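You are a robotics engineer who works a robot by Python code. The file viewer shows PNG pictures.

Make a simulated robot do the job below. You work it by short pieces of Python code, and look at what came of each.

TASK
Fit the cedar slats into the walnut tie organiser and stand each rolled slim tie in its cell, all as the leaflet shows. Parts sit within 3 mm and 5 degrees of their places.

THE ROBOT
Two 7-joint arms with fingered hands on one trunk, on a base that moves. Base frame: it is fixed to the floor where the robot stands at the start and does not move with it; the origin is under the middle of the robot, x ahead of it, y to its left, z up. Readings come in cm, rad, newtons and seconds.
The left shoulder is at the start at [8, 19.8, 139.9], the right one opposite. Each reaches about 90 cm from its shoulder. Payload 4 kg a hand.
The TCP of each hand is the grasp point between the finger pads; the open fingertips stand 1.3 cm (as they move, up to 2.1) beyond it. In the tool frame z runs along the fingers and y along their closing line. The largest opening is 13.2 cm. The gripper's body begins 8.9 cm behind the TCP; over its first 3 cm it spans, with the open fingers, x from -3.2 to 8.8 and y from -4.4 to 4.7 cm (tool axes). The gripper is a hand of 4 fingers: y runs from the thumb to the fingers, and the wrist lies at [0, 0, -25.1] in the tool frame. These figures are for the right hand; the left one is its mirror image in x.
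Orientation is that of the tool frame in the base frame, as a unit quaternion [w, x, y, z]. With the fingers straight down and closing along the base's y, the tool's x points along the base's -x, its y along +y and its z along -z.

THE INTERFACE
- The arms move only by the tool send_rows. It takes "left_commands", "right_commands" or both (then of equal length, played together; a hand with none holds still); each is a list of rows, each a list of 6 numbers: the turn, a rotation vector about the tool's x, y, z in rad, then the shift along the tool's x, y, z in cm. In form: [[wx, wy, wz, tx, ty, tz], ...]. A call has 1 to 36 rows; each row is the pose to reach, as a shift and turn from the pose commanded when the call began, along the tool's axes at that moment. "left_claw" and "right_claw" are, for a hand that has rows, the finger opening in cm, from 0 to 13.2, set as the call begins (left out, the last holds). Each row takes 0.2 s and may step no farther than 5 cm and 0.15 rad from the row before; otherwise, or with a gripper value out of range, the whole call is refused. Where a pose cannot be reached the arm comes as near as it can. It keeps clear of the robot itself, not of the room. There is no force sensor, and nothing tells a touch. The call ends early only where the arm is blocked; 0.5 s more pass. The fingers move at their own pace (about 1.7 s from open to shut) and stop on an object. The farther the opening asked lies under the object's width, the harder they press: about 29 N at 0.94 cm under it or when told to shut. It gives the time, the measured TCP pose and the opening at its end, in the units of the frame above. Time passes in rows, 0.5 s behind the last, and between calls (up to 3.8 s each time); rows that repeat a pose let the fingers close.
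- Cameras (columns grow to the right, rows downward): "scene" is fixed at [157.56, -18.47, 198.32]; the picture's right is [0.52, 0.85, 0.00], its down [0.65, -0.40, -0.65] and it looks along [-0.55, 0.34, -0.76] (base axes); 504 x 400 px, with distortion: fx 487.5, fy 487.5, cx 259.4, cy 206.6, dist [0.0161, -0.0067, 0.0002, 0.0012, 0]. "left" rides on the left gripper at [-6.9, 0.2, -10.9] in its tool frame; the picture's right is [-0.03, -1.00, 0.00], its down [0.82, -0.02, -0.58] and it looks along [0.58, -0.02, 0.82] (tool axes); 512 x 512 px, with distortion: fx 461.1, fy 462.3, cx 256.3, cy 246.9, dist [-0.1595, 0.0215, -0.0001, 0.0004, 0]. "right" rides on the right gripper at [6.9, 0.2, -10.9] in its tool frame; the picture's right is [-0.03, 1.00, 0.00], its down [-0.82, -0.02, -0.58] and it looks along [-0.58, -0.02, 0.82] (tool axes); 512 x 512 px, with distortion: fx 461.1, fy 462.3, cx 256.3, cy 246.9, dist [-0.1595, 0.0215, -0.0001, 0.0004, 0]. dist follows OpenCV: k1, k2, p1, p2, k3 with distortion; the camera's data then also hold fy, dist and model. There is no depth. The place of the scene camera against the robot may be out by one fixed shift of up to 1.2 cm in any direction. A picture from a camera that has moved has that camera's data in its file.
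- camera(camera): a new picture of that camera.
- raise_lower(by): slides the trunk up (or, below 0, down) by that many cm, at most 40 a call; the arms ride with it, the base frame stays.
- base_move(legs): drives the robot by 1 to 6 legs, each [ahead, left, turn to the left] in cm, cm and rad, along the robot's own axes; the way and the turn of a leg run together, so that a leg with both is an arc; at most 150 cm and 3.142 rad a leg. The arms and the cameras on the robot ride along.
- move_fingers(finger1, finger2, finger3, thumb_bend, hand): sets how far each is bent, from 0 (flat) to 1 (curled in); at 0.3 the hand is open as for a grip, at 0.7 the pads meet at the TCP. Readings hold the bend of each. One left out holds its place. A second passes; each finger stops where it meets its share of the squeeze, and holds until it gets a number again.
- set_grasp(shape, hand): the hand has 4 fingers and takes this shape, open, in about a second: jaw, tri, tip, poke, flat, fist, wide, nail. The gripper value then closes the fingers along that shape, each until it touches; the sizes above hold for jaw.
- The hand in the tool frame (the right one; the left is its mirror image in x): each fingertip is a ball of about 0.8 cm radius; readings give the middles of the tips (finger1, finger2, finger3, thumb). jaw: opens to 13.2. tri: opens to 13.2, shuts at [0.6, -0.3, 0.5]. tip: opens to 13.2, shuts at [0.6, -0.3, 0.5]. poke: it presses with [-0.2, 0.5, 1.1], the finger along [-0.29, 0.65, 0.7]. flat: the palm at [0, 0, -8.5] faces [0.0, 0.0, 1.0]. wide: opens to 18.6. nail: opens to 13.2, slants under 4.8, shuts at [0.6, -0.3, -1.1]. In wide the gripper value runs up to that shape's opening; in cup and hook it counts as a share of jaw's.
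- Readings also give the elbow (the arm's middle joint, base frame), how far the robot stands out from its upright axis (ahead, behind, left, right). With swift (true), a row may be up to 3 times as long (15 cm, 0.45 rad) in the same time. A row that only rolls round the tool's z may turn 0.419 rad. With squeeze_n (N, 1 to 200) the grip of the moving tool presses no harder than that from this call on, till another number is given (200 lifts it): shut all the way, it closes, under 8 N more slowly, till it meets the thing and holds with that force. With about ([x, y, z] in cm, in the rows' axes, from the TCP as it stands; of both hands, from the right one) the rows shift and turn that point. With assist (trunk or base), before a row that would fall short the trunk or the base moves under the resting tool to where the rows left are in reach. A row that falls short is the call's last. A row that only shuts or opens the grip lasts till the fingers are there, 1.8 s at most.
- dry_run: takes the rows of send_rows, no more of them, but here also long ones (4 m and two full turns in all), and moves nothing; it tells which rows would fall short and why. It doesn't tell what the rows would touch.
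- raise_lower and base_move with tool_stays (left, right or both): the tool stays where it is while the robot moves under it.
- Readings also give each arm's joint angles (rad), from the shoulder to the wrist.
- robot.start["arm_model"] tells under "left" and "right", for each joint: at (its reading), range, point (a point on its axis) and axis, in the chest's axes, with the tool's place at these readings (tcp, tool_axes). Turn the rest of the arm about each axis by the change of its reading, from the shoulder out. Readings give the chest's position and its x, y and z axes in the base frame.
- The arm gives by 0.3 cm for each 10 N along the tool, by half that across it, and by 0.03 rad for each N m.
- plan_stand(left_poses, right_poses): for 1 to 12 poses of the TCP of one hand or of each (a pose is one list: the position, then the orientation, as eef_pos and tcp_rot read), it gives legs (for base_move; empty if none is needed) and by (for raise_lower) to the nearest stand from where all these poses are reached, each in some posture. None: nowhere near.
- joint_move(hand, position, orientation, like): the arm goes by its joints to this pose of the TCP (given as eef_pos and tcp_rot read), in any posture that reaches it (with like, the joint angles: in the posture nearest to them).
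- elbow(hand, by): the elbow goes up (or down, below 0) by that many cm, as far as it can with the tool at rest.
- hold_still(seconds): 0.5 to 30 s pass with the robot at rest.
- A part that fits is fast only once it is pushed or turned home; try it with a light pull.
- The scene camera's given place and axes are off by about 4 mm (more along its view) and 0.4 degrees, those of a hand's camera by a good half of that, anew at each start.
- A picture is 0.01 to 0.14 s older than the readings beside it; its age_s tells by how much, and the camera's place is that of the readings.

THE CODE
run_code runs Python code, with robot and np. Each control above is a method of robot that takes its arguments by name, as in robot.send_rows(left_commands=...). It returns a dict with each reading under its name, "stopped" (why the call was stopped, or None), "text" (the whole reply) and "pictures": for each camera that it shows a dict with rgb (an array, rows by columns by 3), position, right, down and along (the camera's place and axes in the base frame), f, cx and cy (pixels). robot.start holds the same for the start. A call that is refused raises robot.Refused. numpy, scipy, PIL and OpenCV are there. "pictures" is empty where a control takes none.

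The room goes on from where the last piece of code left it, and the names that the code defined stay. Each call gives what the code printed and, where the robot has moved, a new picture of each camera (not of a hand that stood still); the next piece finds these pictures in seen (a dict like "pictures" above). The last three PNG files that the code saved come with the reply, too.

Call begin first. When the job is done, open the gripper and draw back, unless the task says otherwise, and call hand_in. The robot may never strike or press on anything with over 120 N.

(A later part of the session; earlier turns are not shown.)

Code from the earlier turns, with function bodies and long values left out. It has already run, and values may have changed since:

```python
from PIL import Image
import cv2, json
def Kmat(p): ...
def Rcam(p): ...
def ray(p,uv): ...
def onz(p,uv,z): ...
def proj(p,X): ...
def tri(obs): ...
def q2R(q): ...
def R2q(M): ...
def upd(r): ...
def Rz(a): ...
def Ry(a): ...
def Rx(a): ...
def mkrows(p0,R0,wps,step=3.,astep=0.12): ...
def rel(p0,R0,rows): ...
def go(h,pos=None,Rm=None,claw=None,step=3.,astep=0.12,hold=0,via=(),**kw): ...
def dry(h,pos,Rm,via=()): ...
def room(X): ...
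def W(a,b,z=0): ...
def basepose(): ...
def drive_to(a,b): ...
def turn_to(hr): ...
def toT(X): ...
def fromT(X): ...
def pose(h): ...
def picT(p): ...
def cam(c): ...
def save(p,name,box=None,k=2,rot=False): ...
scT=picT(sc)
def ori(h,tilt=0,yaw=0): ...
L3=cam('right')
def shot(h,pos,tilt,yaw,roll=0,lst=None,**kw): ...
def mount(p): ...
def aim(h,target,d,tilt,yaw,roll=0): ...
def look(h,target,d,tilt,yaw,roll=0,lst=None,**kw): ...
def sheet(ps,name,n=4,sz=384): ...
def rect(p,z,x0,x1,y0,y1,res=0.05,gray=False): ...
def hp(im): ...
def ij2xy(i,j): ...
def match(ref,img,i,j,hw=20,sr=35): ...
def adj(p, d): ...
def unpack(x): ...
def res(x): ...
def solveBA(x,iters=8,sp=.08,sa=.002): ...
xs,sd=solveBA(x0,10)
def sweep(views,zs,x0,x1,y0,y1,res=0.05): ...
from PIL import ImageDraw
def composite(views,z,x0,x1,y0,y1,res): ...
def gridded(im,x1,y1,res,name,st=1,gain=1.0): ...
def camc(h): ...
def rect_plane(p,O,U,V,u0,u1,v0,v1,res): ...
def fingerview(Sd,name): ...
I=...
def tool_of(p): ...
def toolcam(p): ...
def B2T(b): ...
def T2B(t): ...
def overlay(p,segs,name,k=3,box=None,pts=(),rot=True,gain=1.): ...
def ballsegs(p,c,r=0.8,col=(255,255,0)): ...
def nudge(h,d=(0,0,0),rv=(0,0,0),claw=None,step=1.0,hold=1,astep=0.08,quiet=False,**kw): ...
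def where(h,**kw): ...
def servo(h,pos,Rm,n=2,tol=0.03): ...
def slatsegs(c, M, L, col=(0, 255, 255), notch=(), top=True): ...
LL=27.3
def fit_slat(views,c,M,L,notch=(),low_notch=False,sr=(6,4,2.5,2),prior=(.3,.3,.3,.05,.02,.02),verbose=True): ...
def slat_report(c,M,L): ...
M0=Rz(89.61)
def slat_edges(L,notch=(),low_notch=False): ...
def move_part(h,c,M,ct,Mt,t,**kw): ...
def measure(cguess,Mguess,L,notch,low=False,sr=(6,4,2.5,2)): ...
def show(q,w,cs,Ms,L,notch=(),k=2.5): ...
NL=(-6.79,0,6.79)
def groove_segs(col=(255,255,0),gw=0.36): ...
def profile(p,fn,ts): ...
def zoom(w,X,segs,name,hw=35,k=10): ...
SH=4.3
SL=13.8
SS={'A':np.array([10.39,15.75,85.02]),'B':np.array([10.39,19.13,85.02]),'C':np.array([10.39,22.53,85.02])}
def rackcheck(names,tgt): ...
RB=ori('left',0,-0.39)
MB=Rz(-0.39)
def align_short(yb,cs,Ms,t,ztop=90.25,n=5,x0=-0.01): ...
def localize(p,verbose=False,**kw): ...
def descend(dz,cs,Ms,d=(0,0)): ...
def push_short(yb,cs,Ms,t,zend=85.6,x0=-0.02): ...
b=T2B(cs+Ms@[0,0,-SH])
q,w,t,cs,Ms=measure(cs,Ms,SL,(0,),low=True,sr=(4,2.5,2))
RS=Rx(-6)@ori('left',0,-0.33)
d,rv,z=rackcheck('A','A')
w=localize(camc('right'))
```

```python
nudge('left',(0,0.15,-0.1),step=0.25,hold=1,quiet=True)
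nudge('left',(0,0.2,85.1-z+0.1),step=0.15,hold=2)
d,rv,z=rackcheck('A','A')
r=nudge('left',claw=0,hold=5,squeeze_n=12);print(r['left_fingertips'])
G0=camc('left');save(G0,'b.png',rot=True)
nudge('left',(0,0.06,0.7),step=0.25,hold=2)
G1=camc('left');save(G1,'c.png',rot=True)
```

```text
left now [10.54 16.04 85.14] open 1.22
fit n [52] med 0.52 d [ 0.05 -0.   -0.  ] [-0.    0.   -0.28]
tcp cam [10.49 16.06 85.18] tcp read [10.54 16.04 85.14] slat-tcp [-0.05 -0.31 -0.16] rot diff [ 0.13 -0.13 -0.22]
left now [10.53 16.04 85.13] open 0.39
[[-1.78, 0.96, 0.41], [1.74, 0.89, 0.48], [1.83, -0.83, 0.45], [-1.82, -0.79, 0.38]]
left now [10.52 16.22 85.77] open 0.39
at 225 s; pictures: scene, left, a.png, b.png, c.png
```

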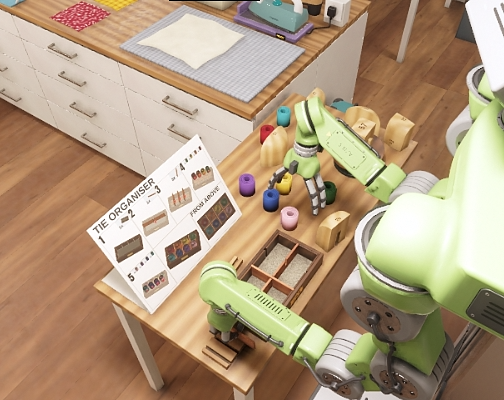

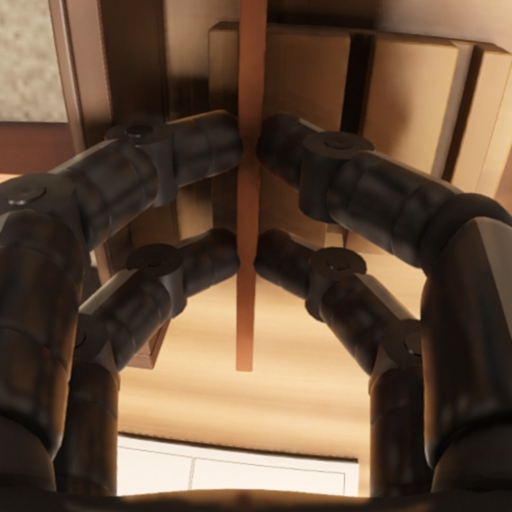

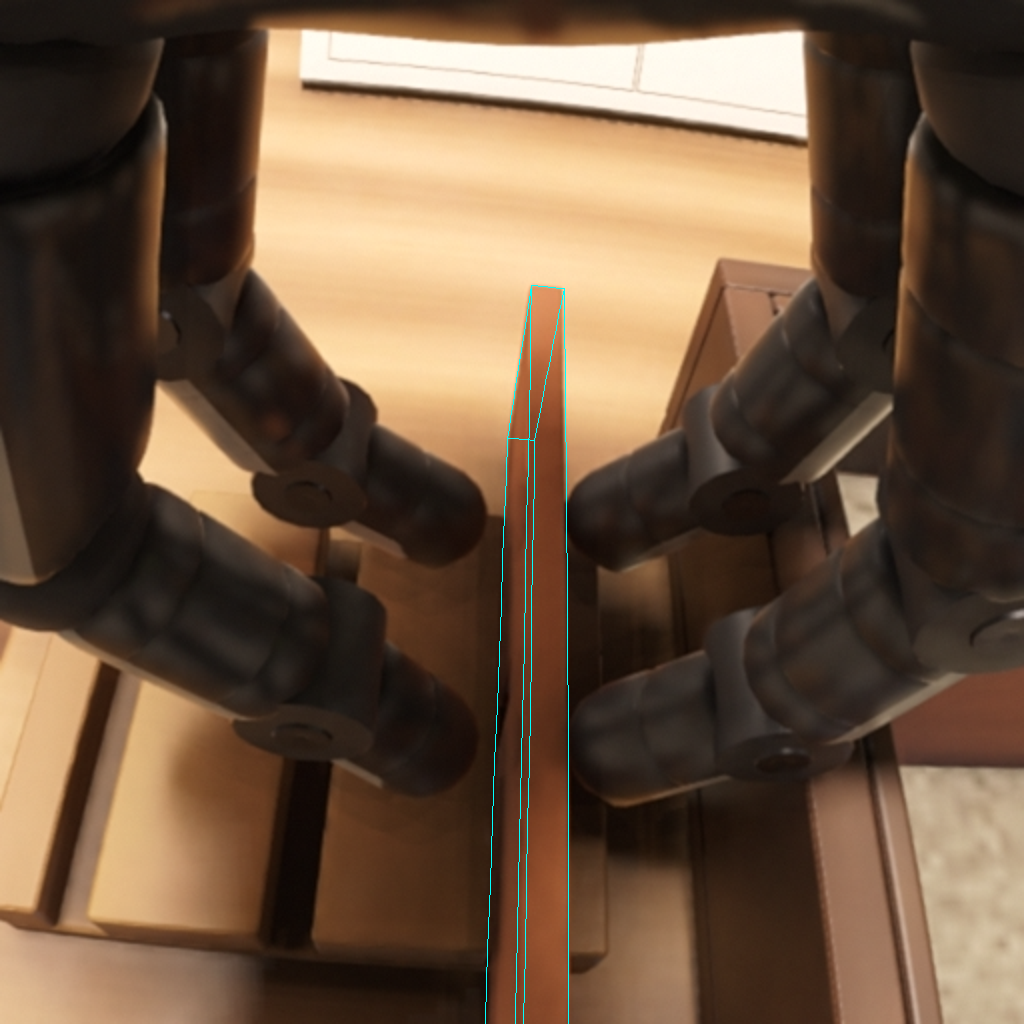

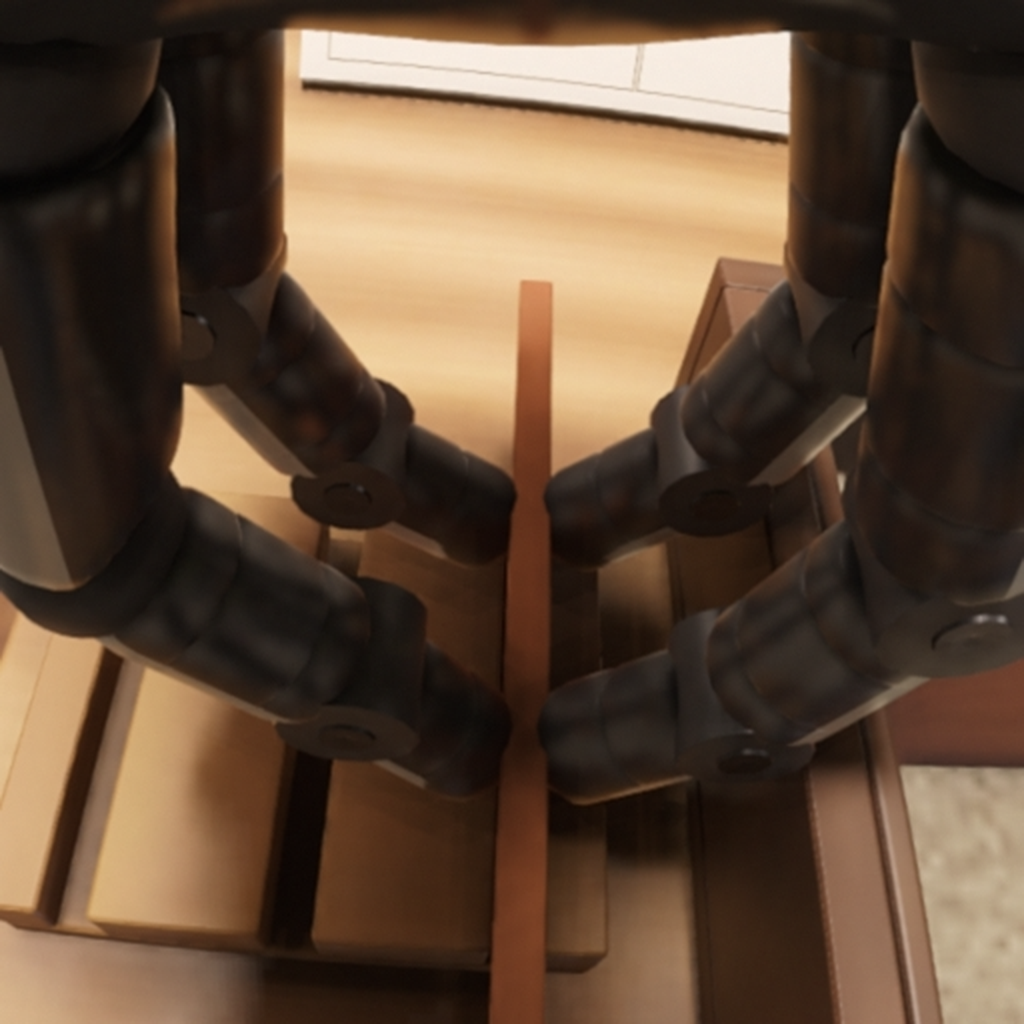

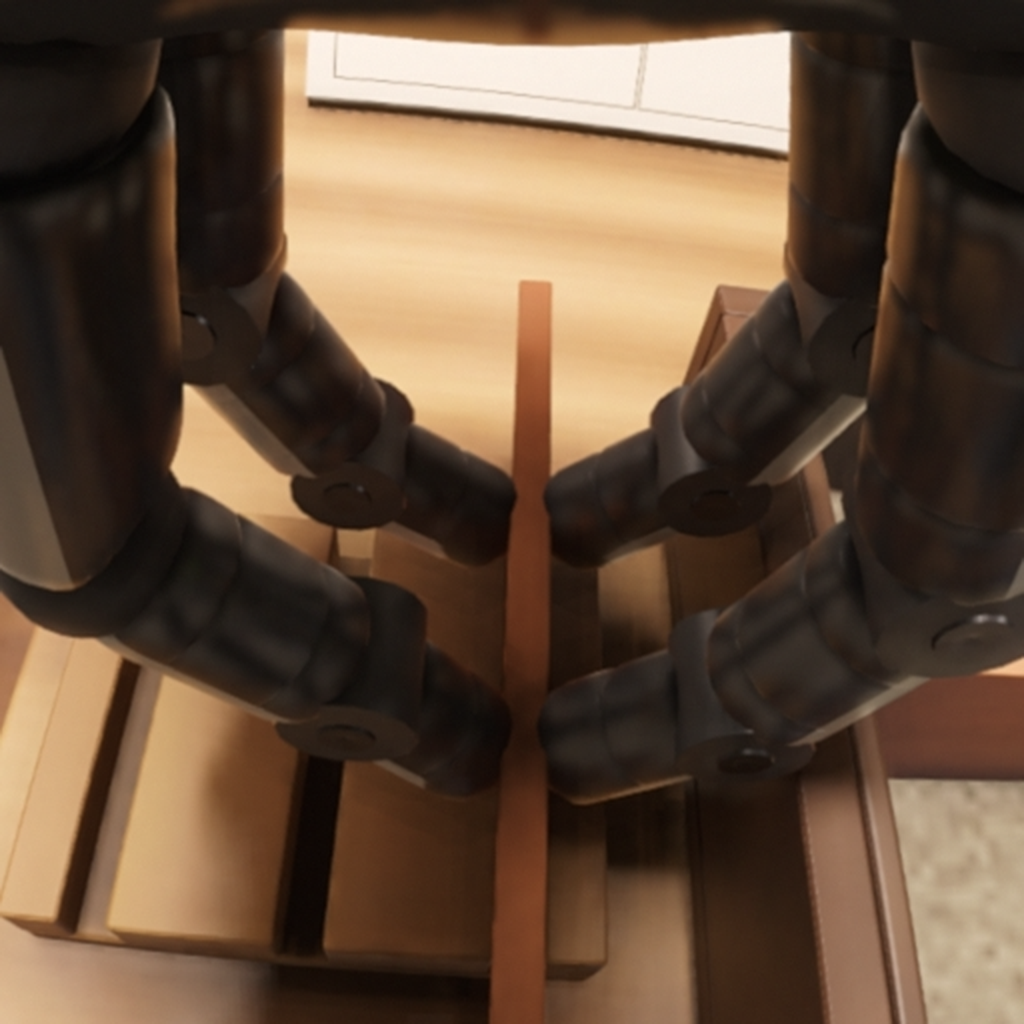

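```python
nudge('left',(0,0.13,1.3),step=0.4,hold=0)
nudge('left',(0,0,4.6),step=1.2,hold=1)
r=go('left',B2T([0,-6.79,91.4]),RB,step=2,hold=2)
q,t,M=where('left')
q,w,t,cs,Ms=measure(t+[0.0,0,-0.1],MB,SL,(0,),low=True)
q,w,t,cs,Ms=align_short(-6.79,cs,Ms,t,ztop=90.15);show(q,w,cs,Ms,SL,k=2)
```

```text
left now [10.39 16.34 86.95] open 0.39
left now [10.3  16.31 91.61] open 0.39
left at [10.16 -8.89 91.26] err [ 0.19 -0.02 -0.14] ang 0.27 open 0.36
fit n [48, 84] med 0.24 d [-0.03 -0.04  0.  ] [ 1.22 -0.48 -0.32]
  end -1 top [-6.81 -6.77 91.27] bottom [-6.77 -6.67 86.97]
  end 1 top [ 6.99 -6.84 91.39] bottom [ 7.03 -6.75 87.09]
fit n [42, 90] med 0.28 d [ 0.01 -0.02  0.12] [ 0.07 -0.23 -0.31]
  end -1 top [-6.9  -6.81 90.24] bottom [-6.88 -6.77 85.94]
  end 1 top [ 6.9  -6.89 90.29] bottom [ 6.92 -6.84 85.99]
fit n [41, 81] med 0.26 d [-0.04  0.05 -0.06] [-0.43  0.36  0.34]
  end -1 top [-6.94 -6.8  90.16] bottom [-6.97 -6.81 85.86]
  end 1 top [ 6.86 -6.74 90.09] bottom [ 6.83 -6.75 85.79]
fit n [41, 82] med 0.26 d [-0.   -0.01  0.04] [0.09 0.17 0.16]
  end -1 top [-6.93 -6.81 90.21] bottom [-6.94 -6.82 85.91]
  end 1 top [ 6.87 -6.76 90.15] bottom [ 6.86 -6.76 85.85]
at 233 s; pictures: scene, left, a.png, b.png
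```

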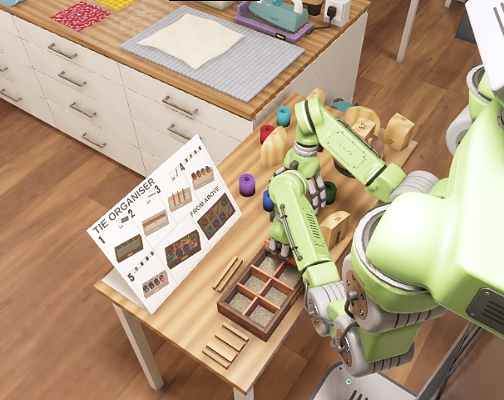

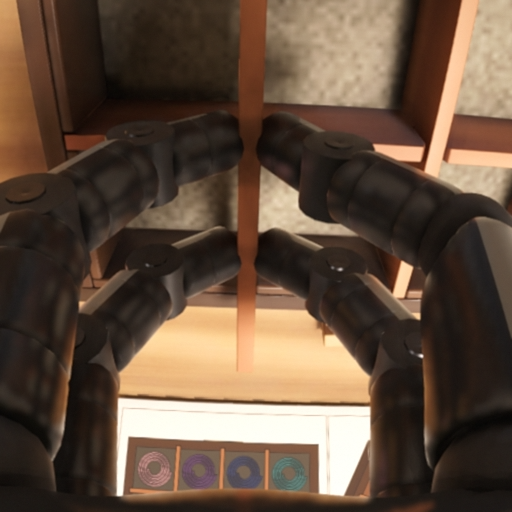

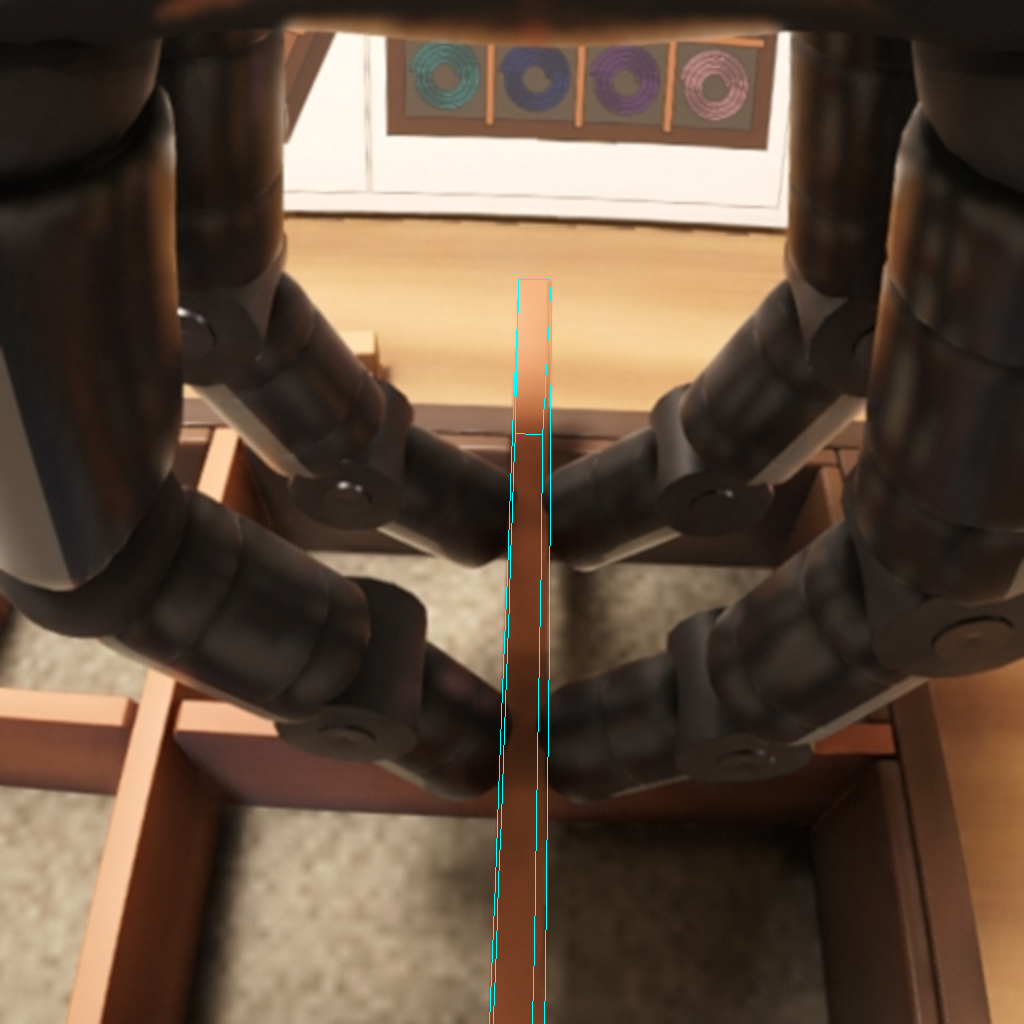

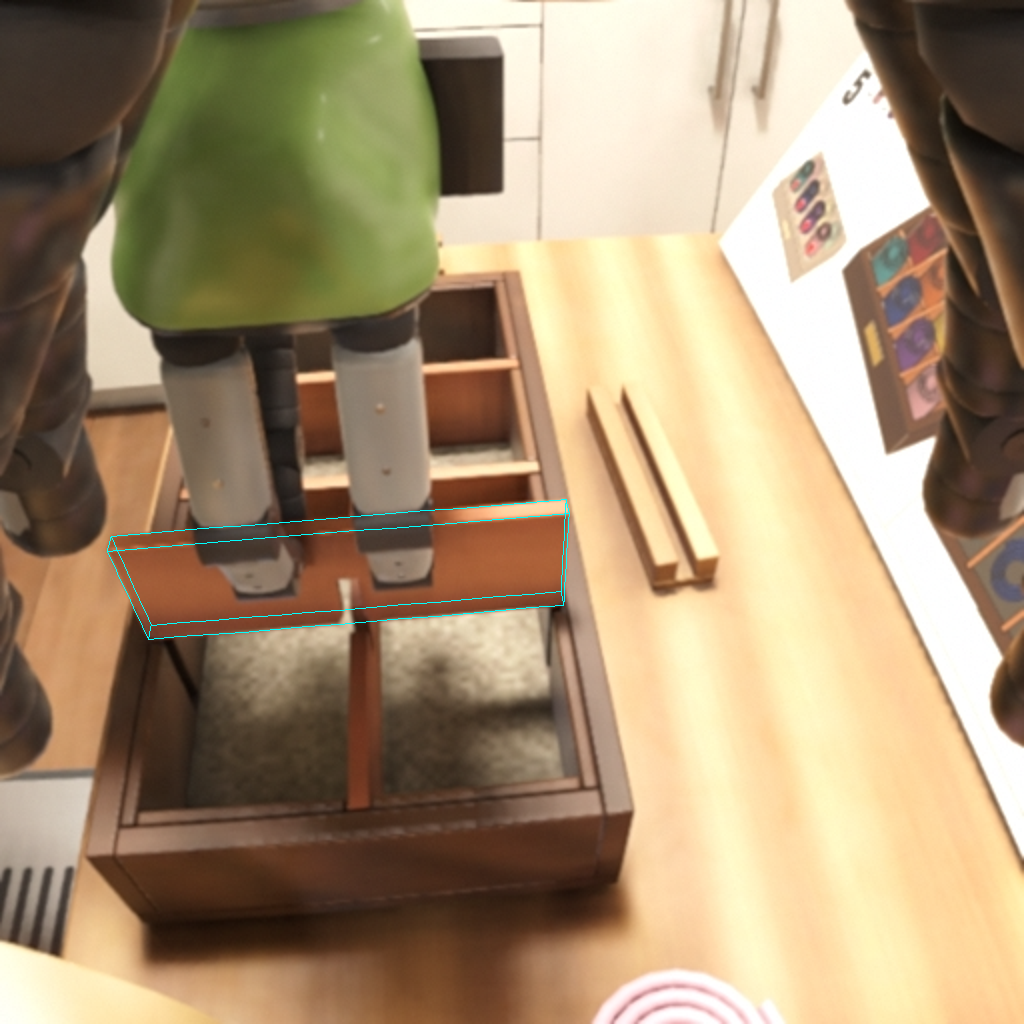

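```python
ref=cs[2]-t[2]
q,w,t,cs,Ms=descend(0.45,cs,Ms,d=(0.02,0.0))
b=T2B(cs+Ms@[0,0,-SH])-[0,-6.79,0]
if abs(b[1])>0.08 or abs(b[0])>0.08: q,w,t,cs,Ms=descend(0.0,cs,Ms,d=(-0.7*b[0],-0.7*b[1]))
q,w,t,cs,Ms=descend(0.45,cs,Ms)
if cs[2]-t[2]-ref<0.1 and abs(Ms[2,0])<0.02: q,w,t,cs,Ms=push_short(-6.79,cs,Ms,t)
show(q,w,cs,Ms,SL,k=2)
```

```text
fit n [39, 96] med 0.29 d [ 0.   -0.01  0.07] [-0.08  0.12 -0.03]
  end -1 top [-6.9  -6.82 89.85] bottom [-6.93 -6.83 85.55]
  end 1 top [ 6.9  -6.77 89.76] bottom [ 6.87 -6.78 85.46]
 tcp [ 0.04 -6.76 89.87] slat-tcp z -0.07 open 0.36
fit n [43, 85] med 0.3 d [ 0.03 -0.03 -0.02] [ 0.35  0.14 -0.11]
  end -1 top [-6.87 -6.83 89.4 ] bottom [-6.91 -6.81 85.1 ]
  end 1 top [ 6.93 -6.81 89.27] bottom [ 6.89 -6.79 84.97]
 tcp [ 0.07 -6.79 89.38] slat-tcp z -0.04 open 0.36
fit n [48, 90] med 0.27 d [-0.06  0.04  0.02] [ 0.13 -0.55  0.11]
  end -1 top [-6.96 -6.79 88.66] bottom [-6.95 -6.76 84.36]
  end 1 top [ 6.84 -6.74 88.67] bottom [ 6.85 -6.72 84.37]
 tcp [-0.02 -6.73 88.74] slat-tcp z -0.08 open 0.36
fit n [50, 87] med 0.24 d [ 0.01  0.01 -0.01] [-0.19  0.22  0.13]
  end -1 top [-6.93 -6.81 87.97] bottom [-6.94 -6.8  83.67]
  end 1 top [ 6.87 -6.73 87.92] bottom [ 6.86 -6.72 83.62]
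 tcp [ 0.01 -6.74 88.04] slat-tcp z -0.1 open 0.36
fit n [40, 84] med 0.21 d [ 0.06  0.03 -0.03] [0.02 0.1  0.07]
  end -1 top [-6.86 -6.8  87.25] bottom [-6.88 -6.78 82.95]
  end 1 top [ 6.94 -6.71 87.18] bottom [ 6.92 -6.69 82.88]
 tcp [ 0.04 -6.72 87.35] slat-tcp z -0.13 open 0.36
fit n [39, 87] med 0.29 d [-0.   -0.05  0.02] [ 0.42 -0.05 -0.25]
  end -1 top [-6.89 -6.84 86.56] bottom [-6.91 -6.79 82.26]
  end 1 top [ 6.91 -6.81 86.51] bottom [ 6.89 -6.76 82.21]
 tcp [ 0.05 -6.79 86.63] slat-tcp z -0.1 open 0.36
fit n [36, 80] med 0.35 d [-0.05 -0.01  0.  ] [-1.3   0.   -0.14]
  end -1 top [-6.95 -6.83 85.87] bottom [-6.97 -6.88 81.57]
  end 1 top [ 6.85 -6.83 85.81] bottom [ 6.83 -6.88 81.51]
 tcp [ 0.   -6.8  85.94] slat-tcp z -0.1 open 0.35
fit n [35, 81] med 0.26 d [-0.01 -0.04  0.08] [ 0.39 -0.15 -0.02]
  end -1 top [-6.94 -6.83 85.69] bottom [-6.95 -6.85 81.39]
  end 1 top [ 6.86 -6.84 85.68] bottom [ 6.85 -6.86 81.38]
 tcp [ 0.   -6.8  85.75] slat-tcp z -0.07 open 0.35
at 242 s; pictures: scene, left, a.png, b.png
```

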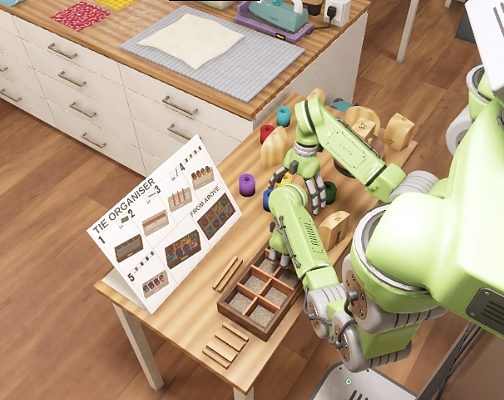

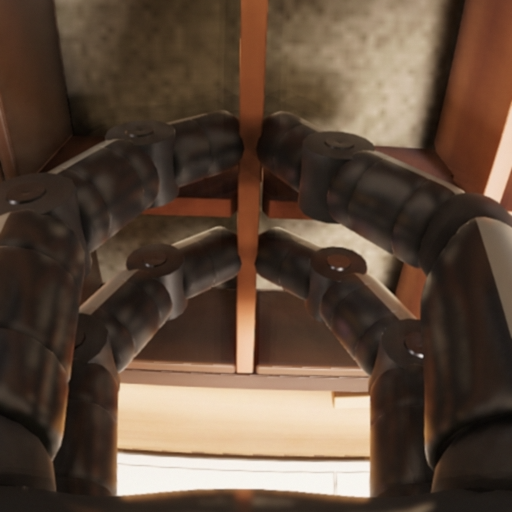

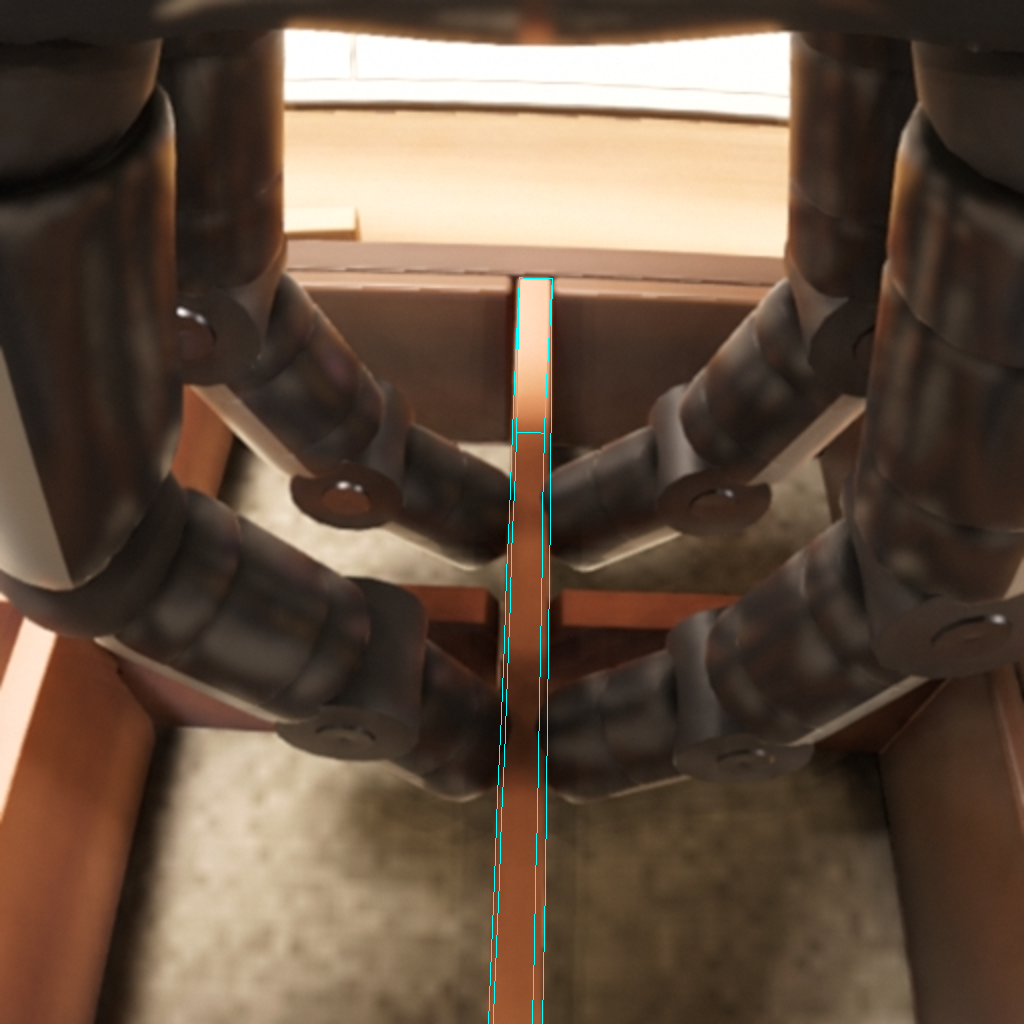

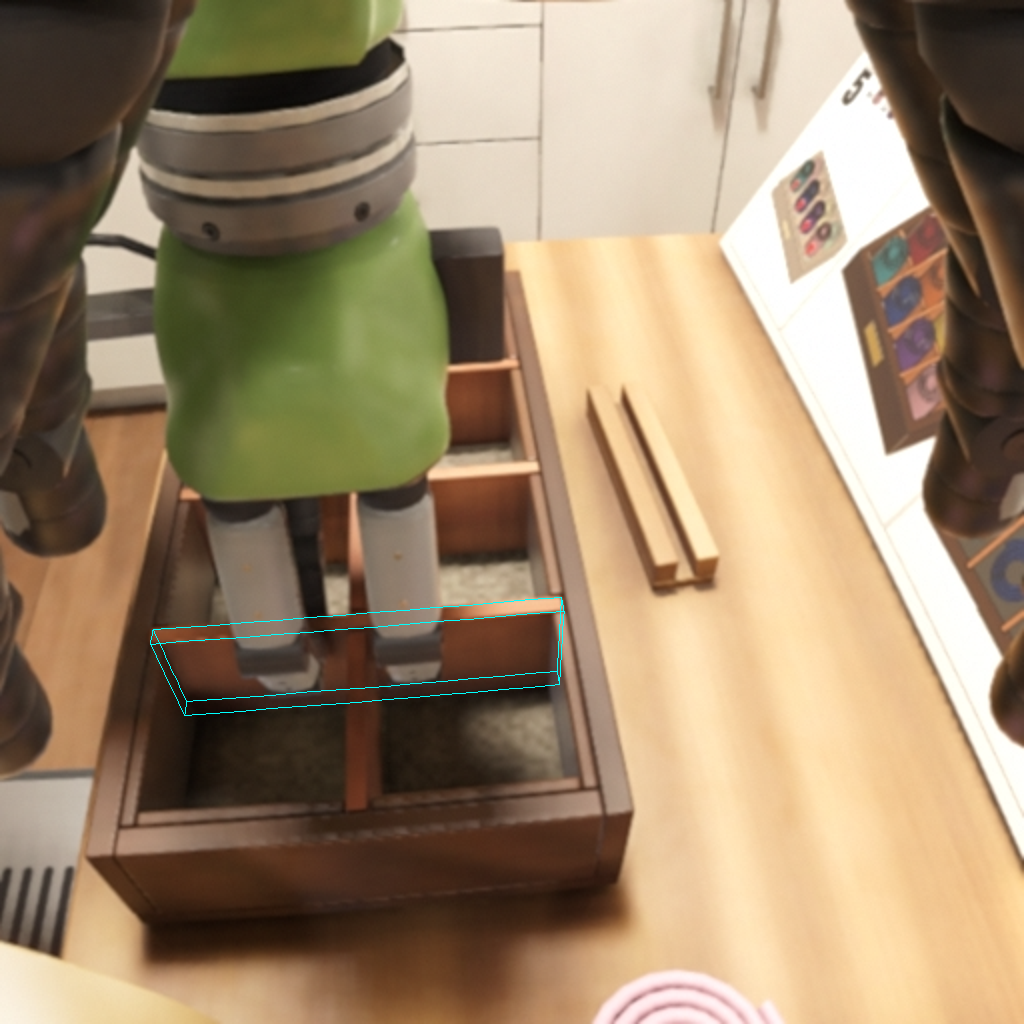

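```python
nudge('left',(0,0,-0.1),hold=1,quiet=True)
nudge('left',claw=1.4,hold=4)
nudge('left',(0,0,5),step=1.2,hold=0)
r=go('left',[9,2,99],ori('left',-20,0),hold=0)
r=nudge('left',claw=13.2,hold=8)
q=localize(camc('left'));w=localize(camc('right'))
segs=[]
for yb in(-6.79,0,6.79):
    c_,M_=fit_slat([q,w],B2T([0,yb,85.64]),MB,SL,notch=(0,),low_notch=True,sr=(3,2,2));slat_report(c_,M_,SL);segs+=slatsegs(c_,M_,SL)
c_,M_=fit_slat([q,w],B2T([0,0,85.64]),M0,LL,notch=NL,sr=(3,2,2));slat_report(c_,M_,LL)
save(q,'a.png',k=2.5,rot=True)
```

```text
left now [10.09 -8.88 85.59] open 1.42
left now [10.   -8.82 90.48] open 1.42
left at [ 8.99  2.   99.19] err [-0.01  0.    0.19] ang 0.53 open 1.43
left now [ 8.99  1.95 99.19] open 13.12
fit n [101, 88] med 0.18 d [-0.04 -0.03  0.01] [-0.27 -0.14  0.05]
  end -1 top [-6.94 -6.83 85.63] bottom [-6.93 -6.85 81.33]
  end 1 top [ 6.86 -6.81 85.67] bottom [ 6.87 -6.83 81.37]
fit n [105, 109] med 0.24 d [ 0.02 -0.    0.02] [ 0.05  0.1  -0.15]
  end -1 top [-6.88  0.02 85.67] bottom [-6.88  0.02 81.37]
  end 1 top [ 6.92 -0.02 85.65] bottom [ 6.92 -0.01 81.35]
fit n [80, 100] med 0.41 d [-0.01 -0.02  0.01] [0.65 0.23 0.17]
  end -1 top [-6.91  6.75 85.68] bottom [-6.93  6.8  81.38]
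  end 1 top [ 6.89  6.79 85.63] bottom [ 6.87  6.84 81.33]
fit n [130, 130] med 0.21 d [-0.02  0.01  0.  ] [ 0.17  0.01 -0.05]
  end -1 top [ -0.02 -13.67  85.65] bottom [ -0.03 -13.67  81.35]
  end 1 top [ 0.   13.63 85.64] bottom [-0.01 13.63 81.34]
at 251 s; pictures: scene, left, a.png
```

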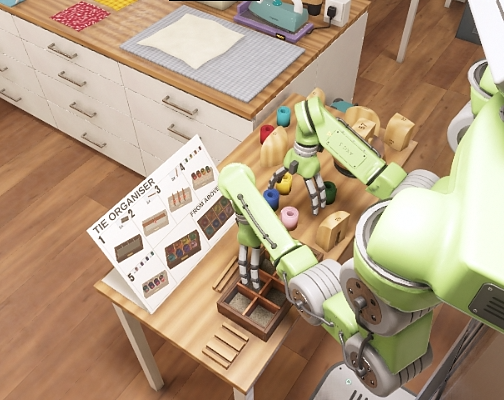

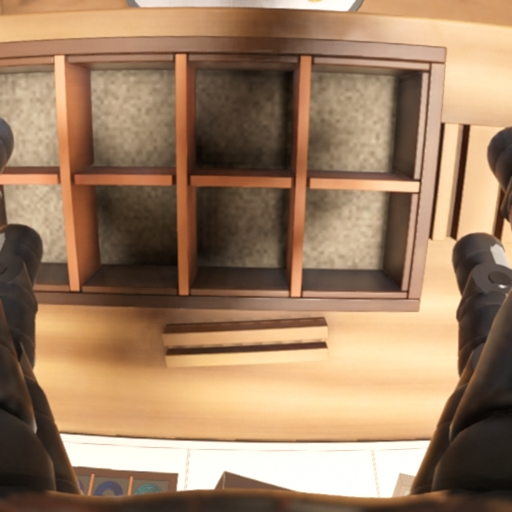

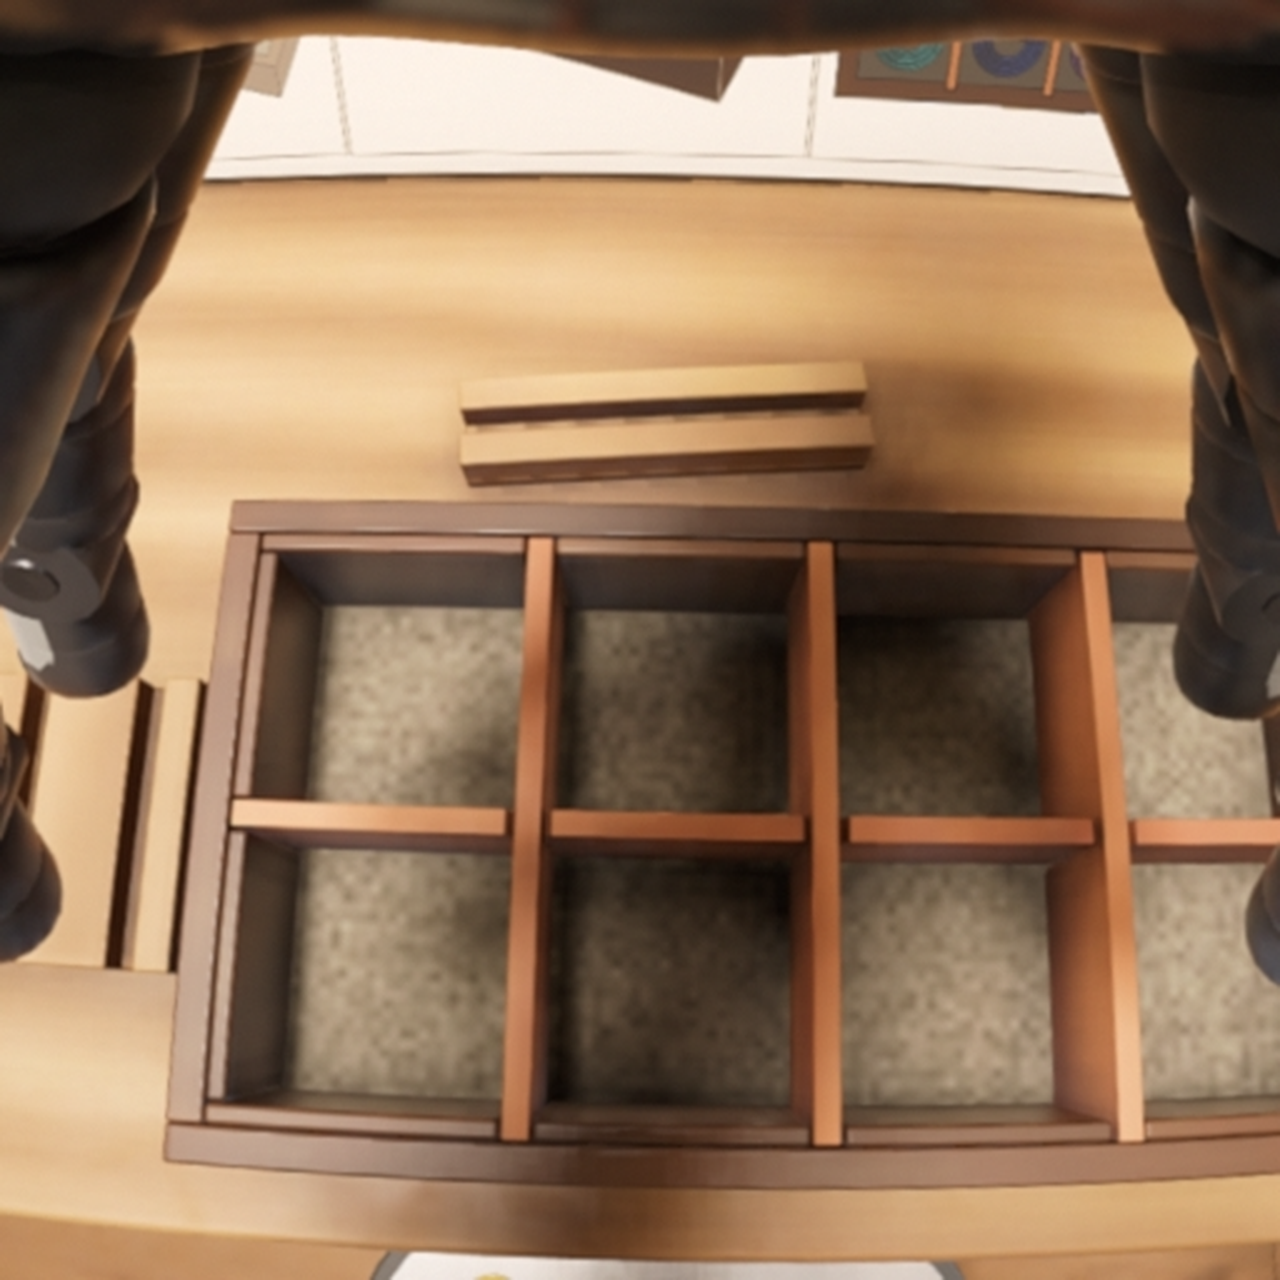

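```python
r=go('left',[10,18,103],ori('left',0,0))
tops=dict(purple=(247,180),blue=(271,193.7),yellow=(284,177.5),pink=(289.5,213),green=(327.7,187),orange=(315.5,124),teal=(283.7,111.5),red=(267,129))
for n,uv in tops.items(): print(n,onz(scT,uv,86.5))
r=go('right',[16,-26,108],ori('right',-10,0),via=[(np.array([14,-20,107]),ori('right',0,70))],hold=1)
S1=camc('right');save(S1,'a.png',rot=True)
print(r['right_elbow'],r['chest position'])
print(dry('right',[22,-48,110],ori('right',-5,-15)))
r=go('right',[22,-48,110],ori('right',-5,-15),hold=1)
S2=camc('right');save(S2,'b.png',rot=True)
print(dry('right',[8,-45,110],ori('right',-10,-50)))
r=go('right',[8,-45,110],ori('right',-10,-50),hold=1)
S3=camc('right');save(S3,'c.png',rot=True)
```

```text
left at [ 10.06  18.07 102.88] err [ 0.06  0.07 -0.12] ang 0.41 open 13.12
purple [ 36.83 -25.45  86.5 ]
blue [ 27.39 -24.9   86.5 ]
yellow [ 27.8  -32.95  86.5 ]
pink [ 18.61 -21.61  86.5 ]
green [ 14.41 -37.2   86.5 ]
orange [ 32.64 -60.99  86.5 ]
teal [ 45.54 -60.49  86.5 ]
red [ 45.19 -49.19  86.5 ]
right at [ 15.88 -25.86 107.97] err [-0.12  0.14 -0.03] ang 0.57 open 13.19
[109.16, 49.0, 126.43] [137.47, 37.67, 142.2]
every row is in reach
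right fingertips at the last pose, as now bent (base frame): [[72.6, 52.8, 109.6], [69.0, 52.3, 109.3], [66.7, 66.9, 109.2], [70.2, 67.4, 109.5]]
right at [ 22.21 -48.19 109.85] err [ 0.21 -0.19 -0.15] ang 0.24 open 13.19
right hand would fall short: row 3 (row 3: joint 3, 6 at its end (1 is at the shoulder); short by 0.7 cm and 0.017 rad; no clear posture reaches the last pose from here; it does with the base 0.0 cm ahead and 10.0 to the left; it does with the tool turned by [-0.227, 0.105, -0.052] rad about the base axes; with assist the robot looks for a place from which the rows are in reach)
right fingertips at the last pose, as now bent (base frame): [[82.3, 55.3, 109.9], [79.1, 56.8, 109.2], [85.6, 70.1, 109.2], [88.8, 68.6, 109.8]]
right at [  8.76 -45.12 109.86] err [ 0.76 -0.12 -0.14] ang 2.18 open 13.19
at 261 s; pictures: scene, right, left, a.png, b.png, c.png
```

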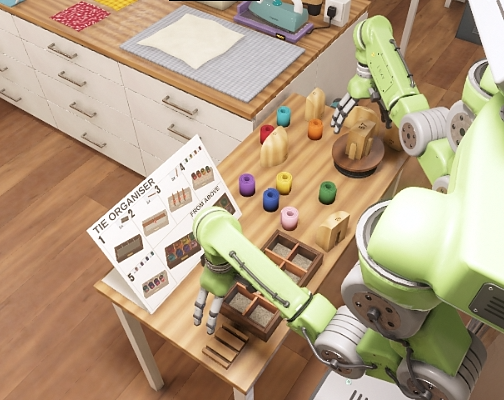

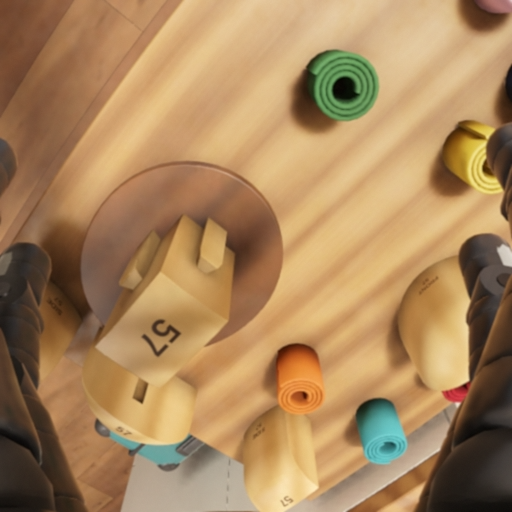

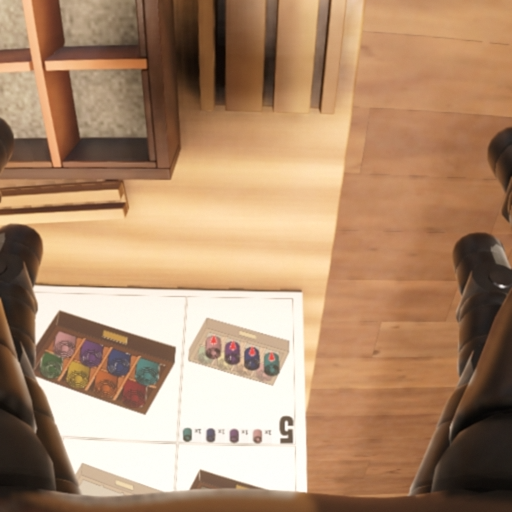

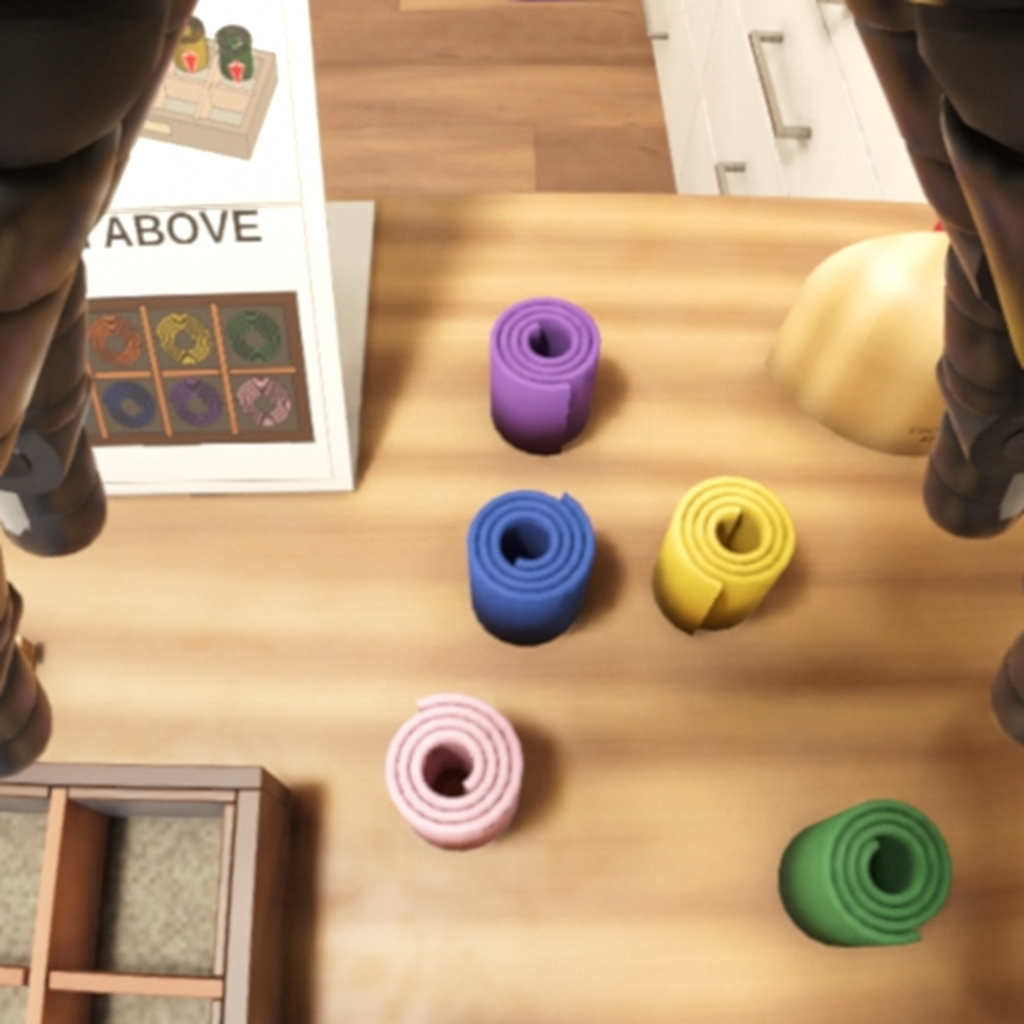

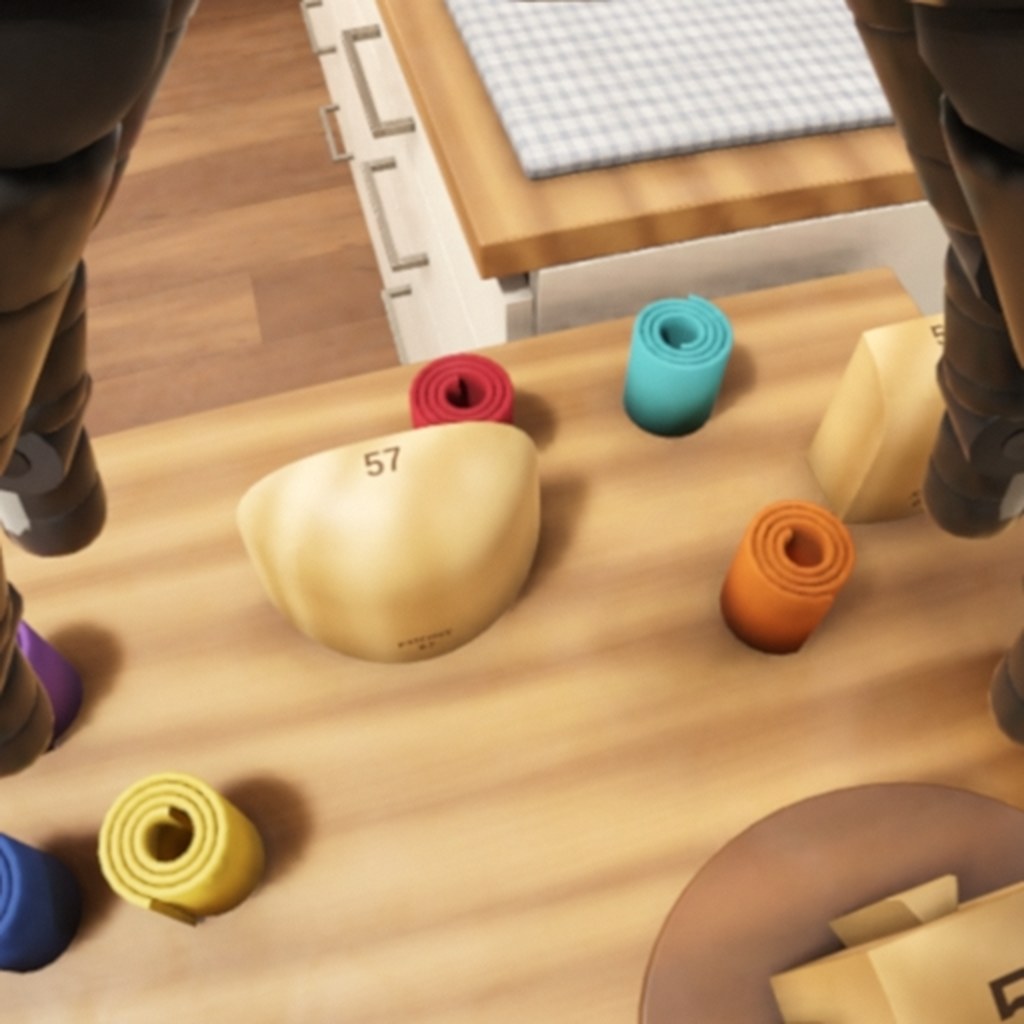

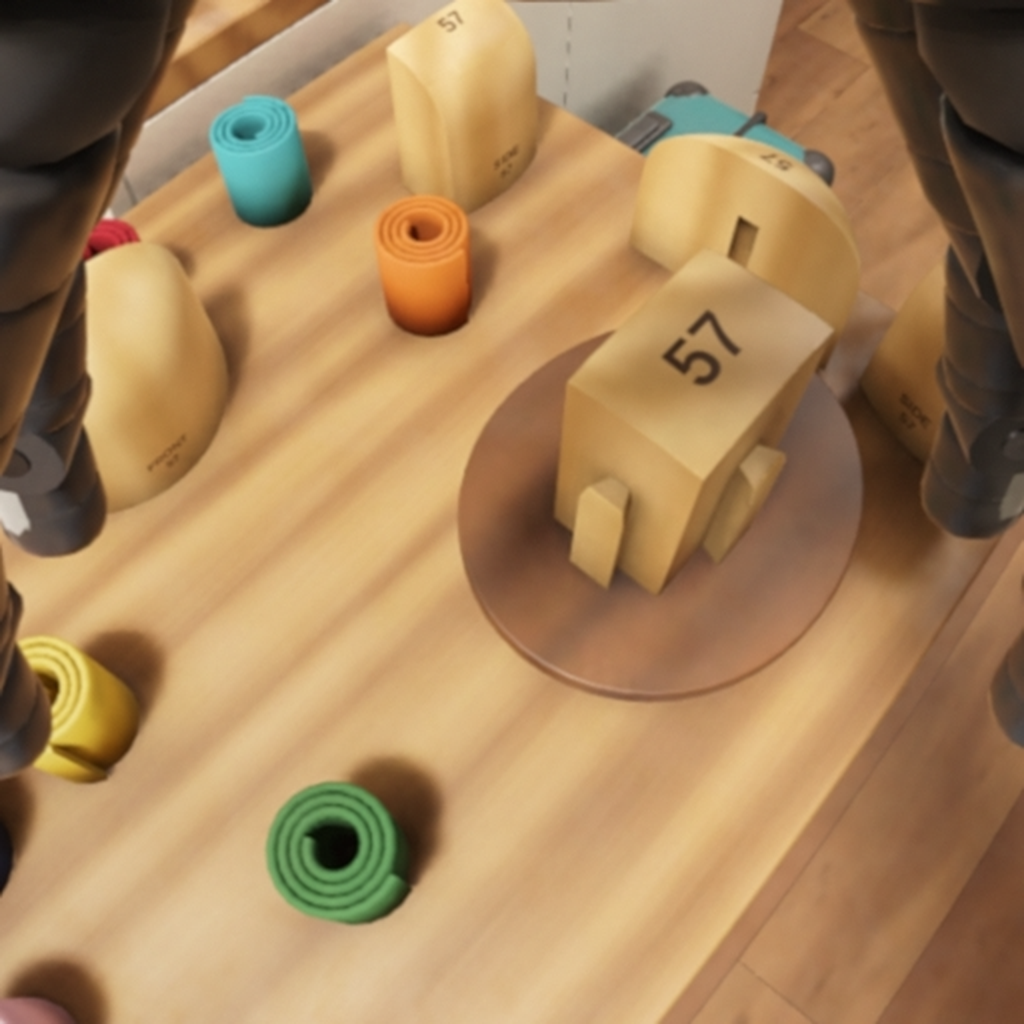

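```python
def R2(u,v,k=2): return (511.5-(u+0.5)/k+0.0,511.5-(v+0.5)/k)
zs=np.arange(85,89,0.05)
print('green',sweep([S1,S3],zs,12.6,16.2,-39,-35.4,0.03),'yellow',sweep([S1,S2],zs,26,29.6,-34.8,-31.2,0.03),'orange',sweep([S2,S3],zs,31,34.4,-63,-59.4,0.03))
print('core top',tri([(S2,R2(772,977)),(S3,R2(569,383))]))
print('side blk',tri([(S2,R2(864,332)),(S3,R2(389,43))]))
print('table corner',tri([(S2,R2(887,268)),(S3,R2(405,24))]))
print('front blk 57',tri([(S2,R2(383,462)),(scT,(275.3,133.7))]))
print('island corner',tri([(S2,R2(481,247)),(scT,(252,116))]))
print('near blk',tri([(picT(seen['scene']),(338.3,219)),(L,(63,246))]) if 0 else '')
# leaflet top view by homography of the box's outer corners
def R25(u,v): return R2(u,v,2.5)
cor=np.array([R25(314,493),R25(1113,479),R25(1086,877),R25(346,899)])
n=cv2.undistortPointsIter(cor[None].astype(float),Kmat(L3),np.array(L3['dist'],float),None,None,(3,50,1e-9))[0]
Hh=cv2.getPerspectiveTransform(np.float32([[7.83,14.6],[7.83,-14.6],[-7.83,-14.6],[-7.83,14.6]]),np.float32(n))
xs=np.arange(8.5,-8.5,-0.02);ys=np.arange(15.5,-15.5,-0.02);Xg,Yg=np.meshgrid(xs,ys,indexing='ij')
nn=np.c_[Xg.ravel(),Yg.ravel(),np.ones(Xg.size)]@Hh.T;nn/=nn[:,2:]
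uv=proj(L3,L3['position']+nn@Rcam(L3)).astype(np.float32)
LF=cv2.remap(L3['rgb'],uv[:,0].reshape(Xg.shape),uv[:,1].reshape(Xg.shape),cv2.INTER_CUBIC)
I=Image.fromarray(np.clip(LF*1.5,0,255).astype(np.uint8));d=ImageDraw.Draw(I)
for x in(-3.395,3.395):
    for y in(-10.185,-3.395,3.395,10.185):
        i,j=(8.5-x)/.02,(15.5-y)/.02;d.line([(j-8,i),(j+8,i)],fill=(0,255,255));d.line([(j,i-8),(j,i+8)],fill=(0,255,255));d.ellipse([j-125,i-125,j+125,i+125],outline=(0,255,255))
I.save('a.png')
```

```text
green (np.float64(85.74999999999996), np.float32(0.7942836), 2) yellow (np.float64(85.99999999999994), np.float32(0.81121844), 2) orange (np.float64(85.89999999999995), np.float32(0.6721285), 2)
core top (array([ 15.42, -53.42,  98.51]), [array([-25.12,  -6.82]), array([18.88, -6.3 ])])
side blk (array([ 38.75, -69.41,  91.  ]), [array([-1.79,  0.19]), array([ 1.26, -0.82])])
table corner (array([ 51.86, -82.47,  79.49]), [array([-0.81,  0.13]), array([ 0.58, -0.42])])
front blk 57 (array([ 40.34, -47.29,  87.86]), [array([0.48, 3.03]), array([0.49, 0.62])])
island corner (array([ 56.58, -56.08,  82.77]), [array([ 0.29, -3.15]), array([-0.35, -0.95])])
near blk 
Traceback (most recent call last):
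  File "code68", line 15, in <module>
    Hh=cv2.getPerspectiveTransform(np.float32([[7.83,14.6],[7.83,-14.6],[-7.83,-14.6],[-7.83,14.6]]),np.float32(n))
cv2.error: OpenCV(4.12.0) /io/opencv/modules/imgproc/src/imgwarp.cpp:3565: error: (-215:Assertion failed) src.checkVector(2, CV_32F) == 4 && dst.checkVector(2, CV_32F) == 4 in function 'getPerspectiveTransform'
at 261 s; pictures: none, as the robot has not moved
```

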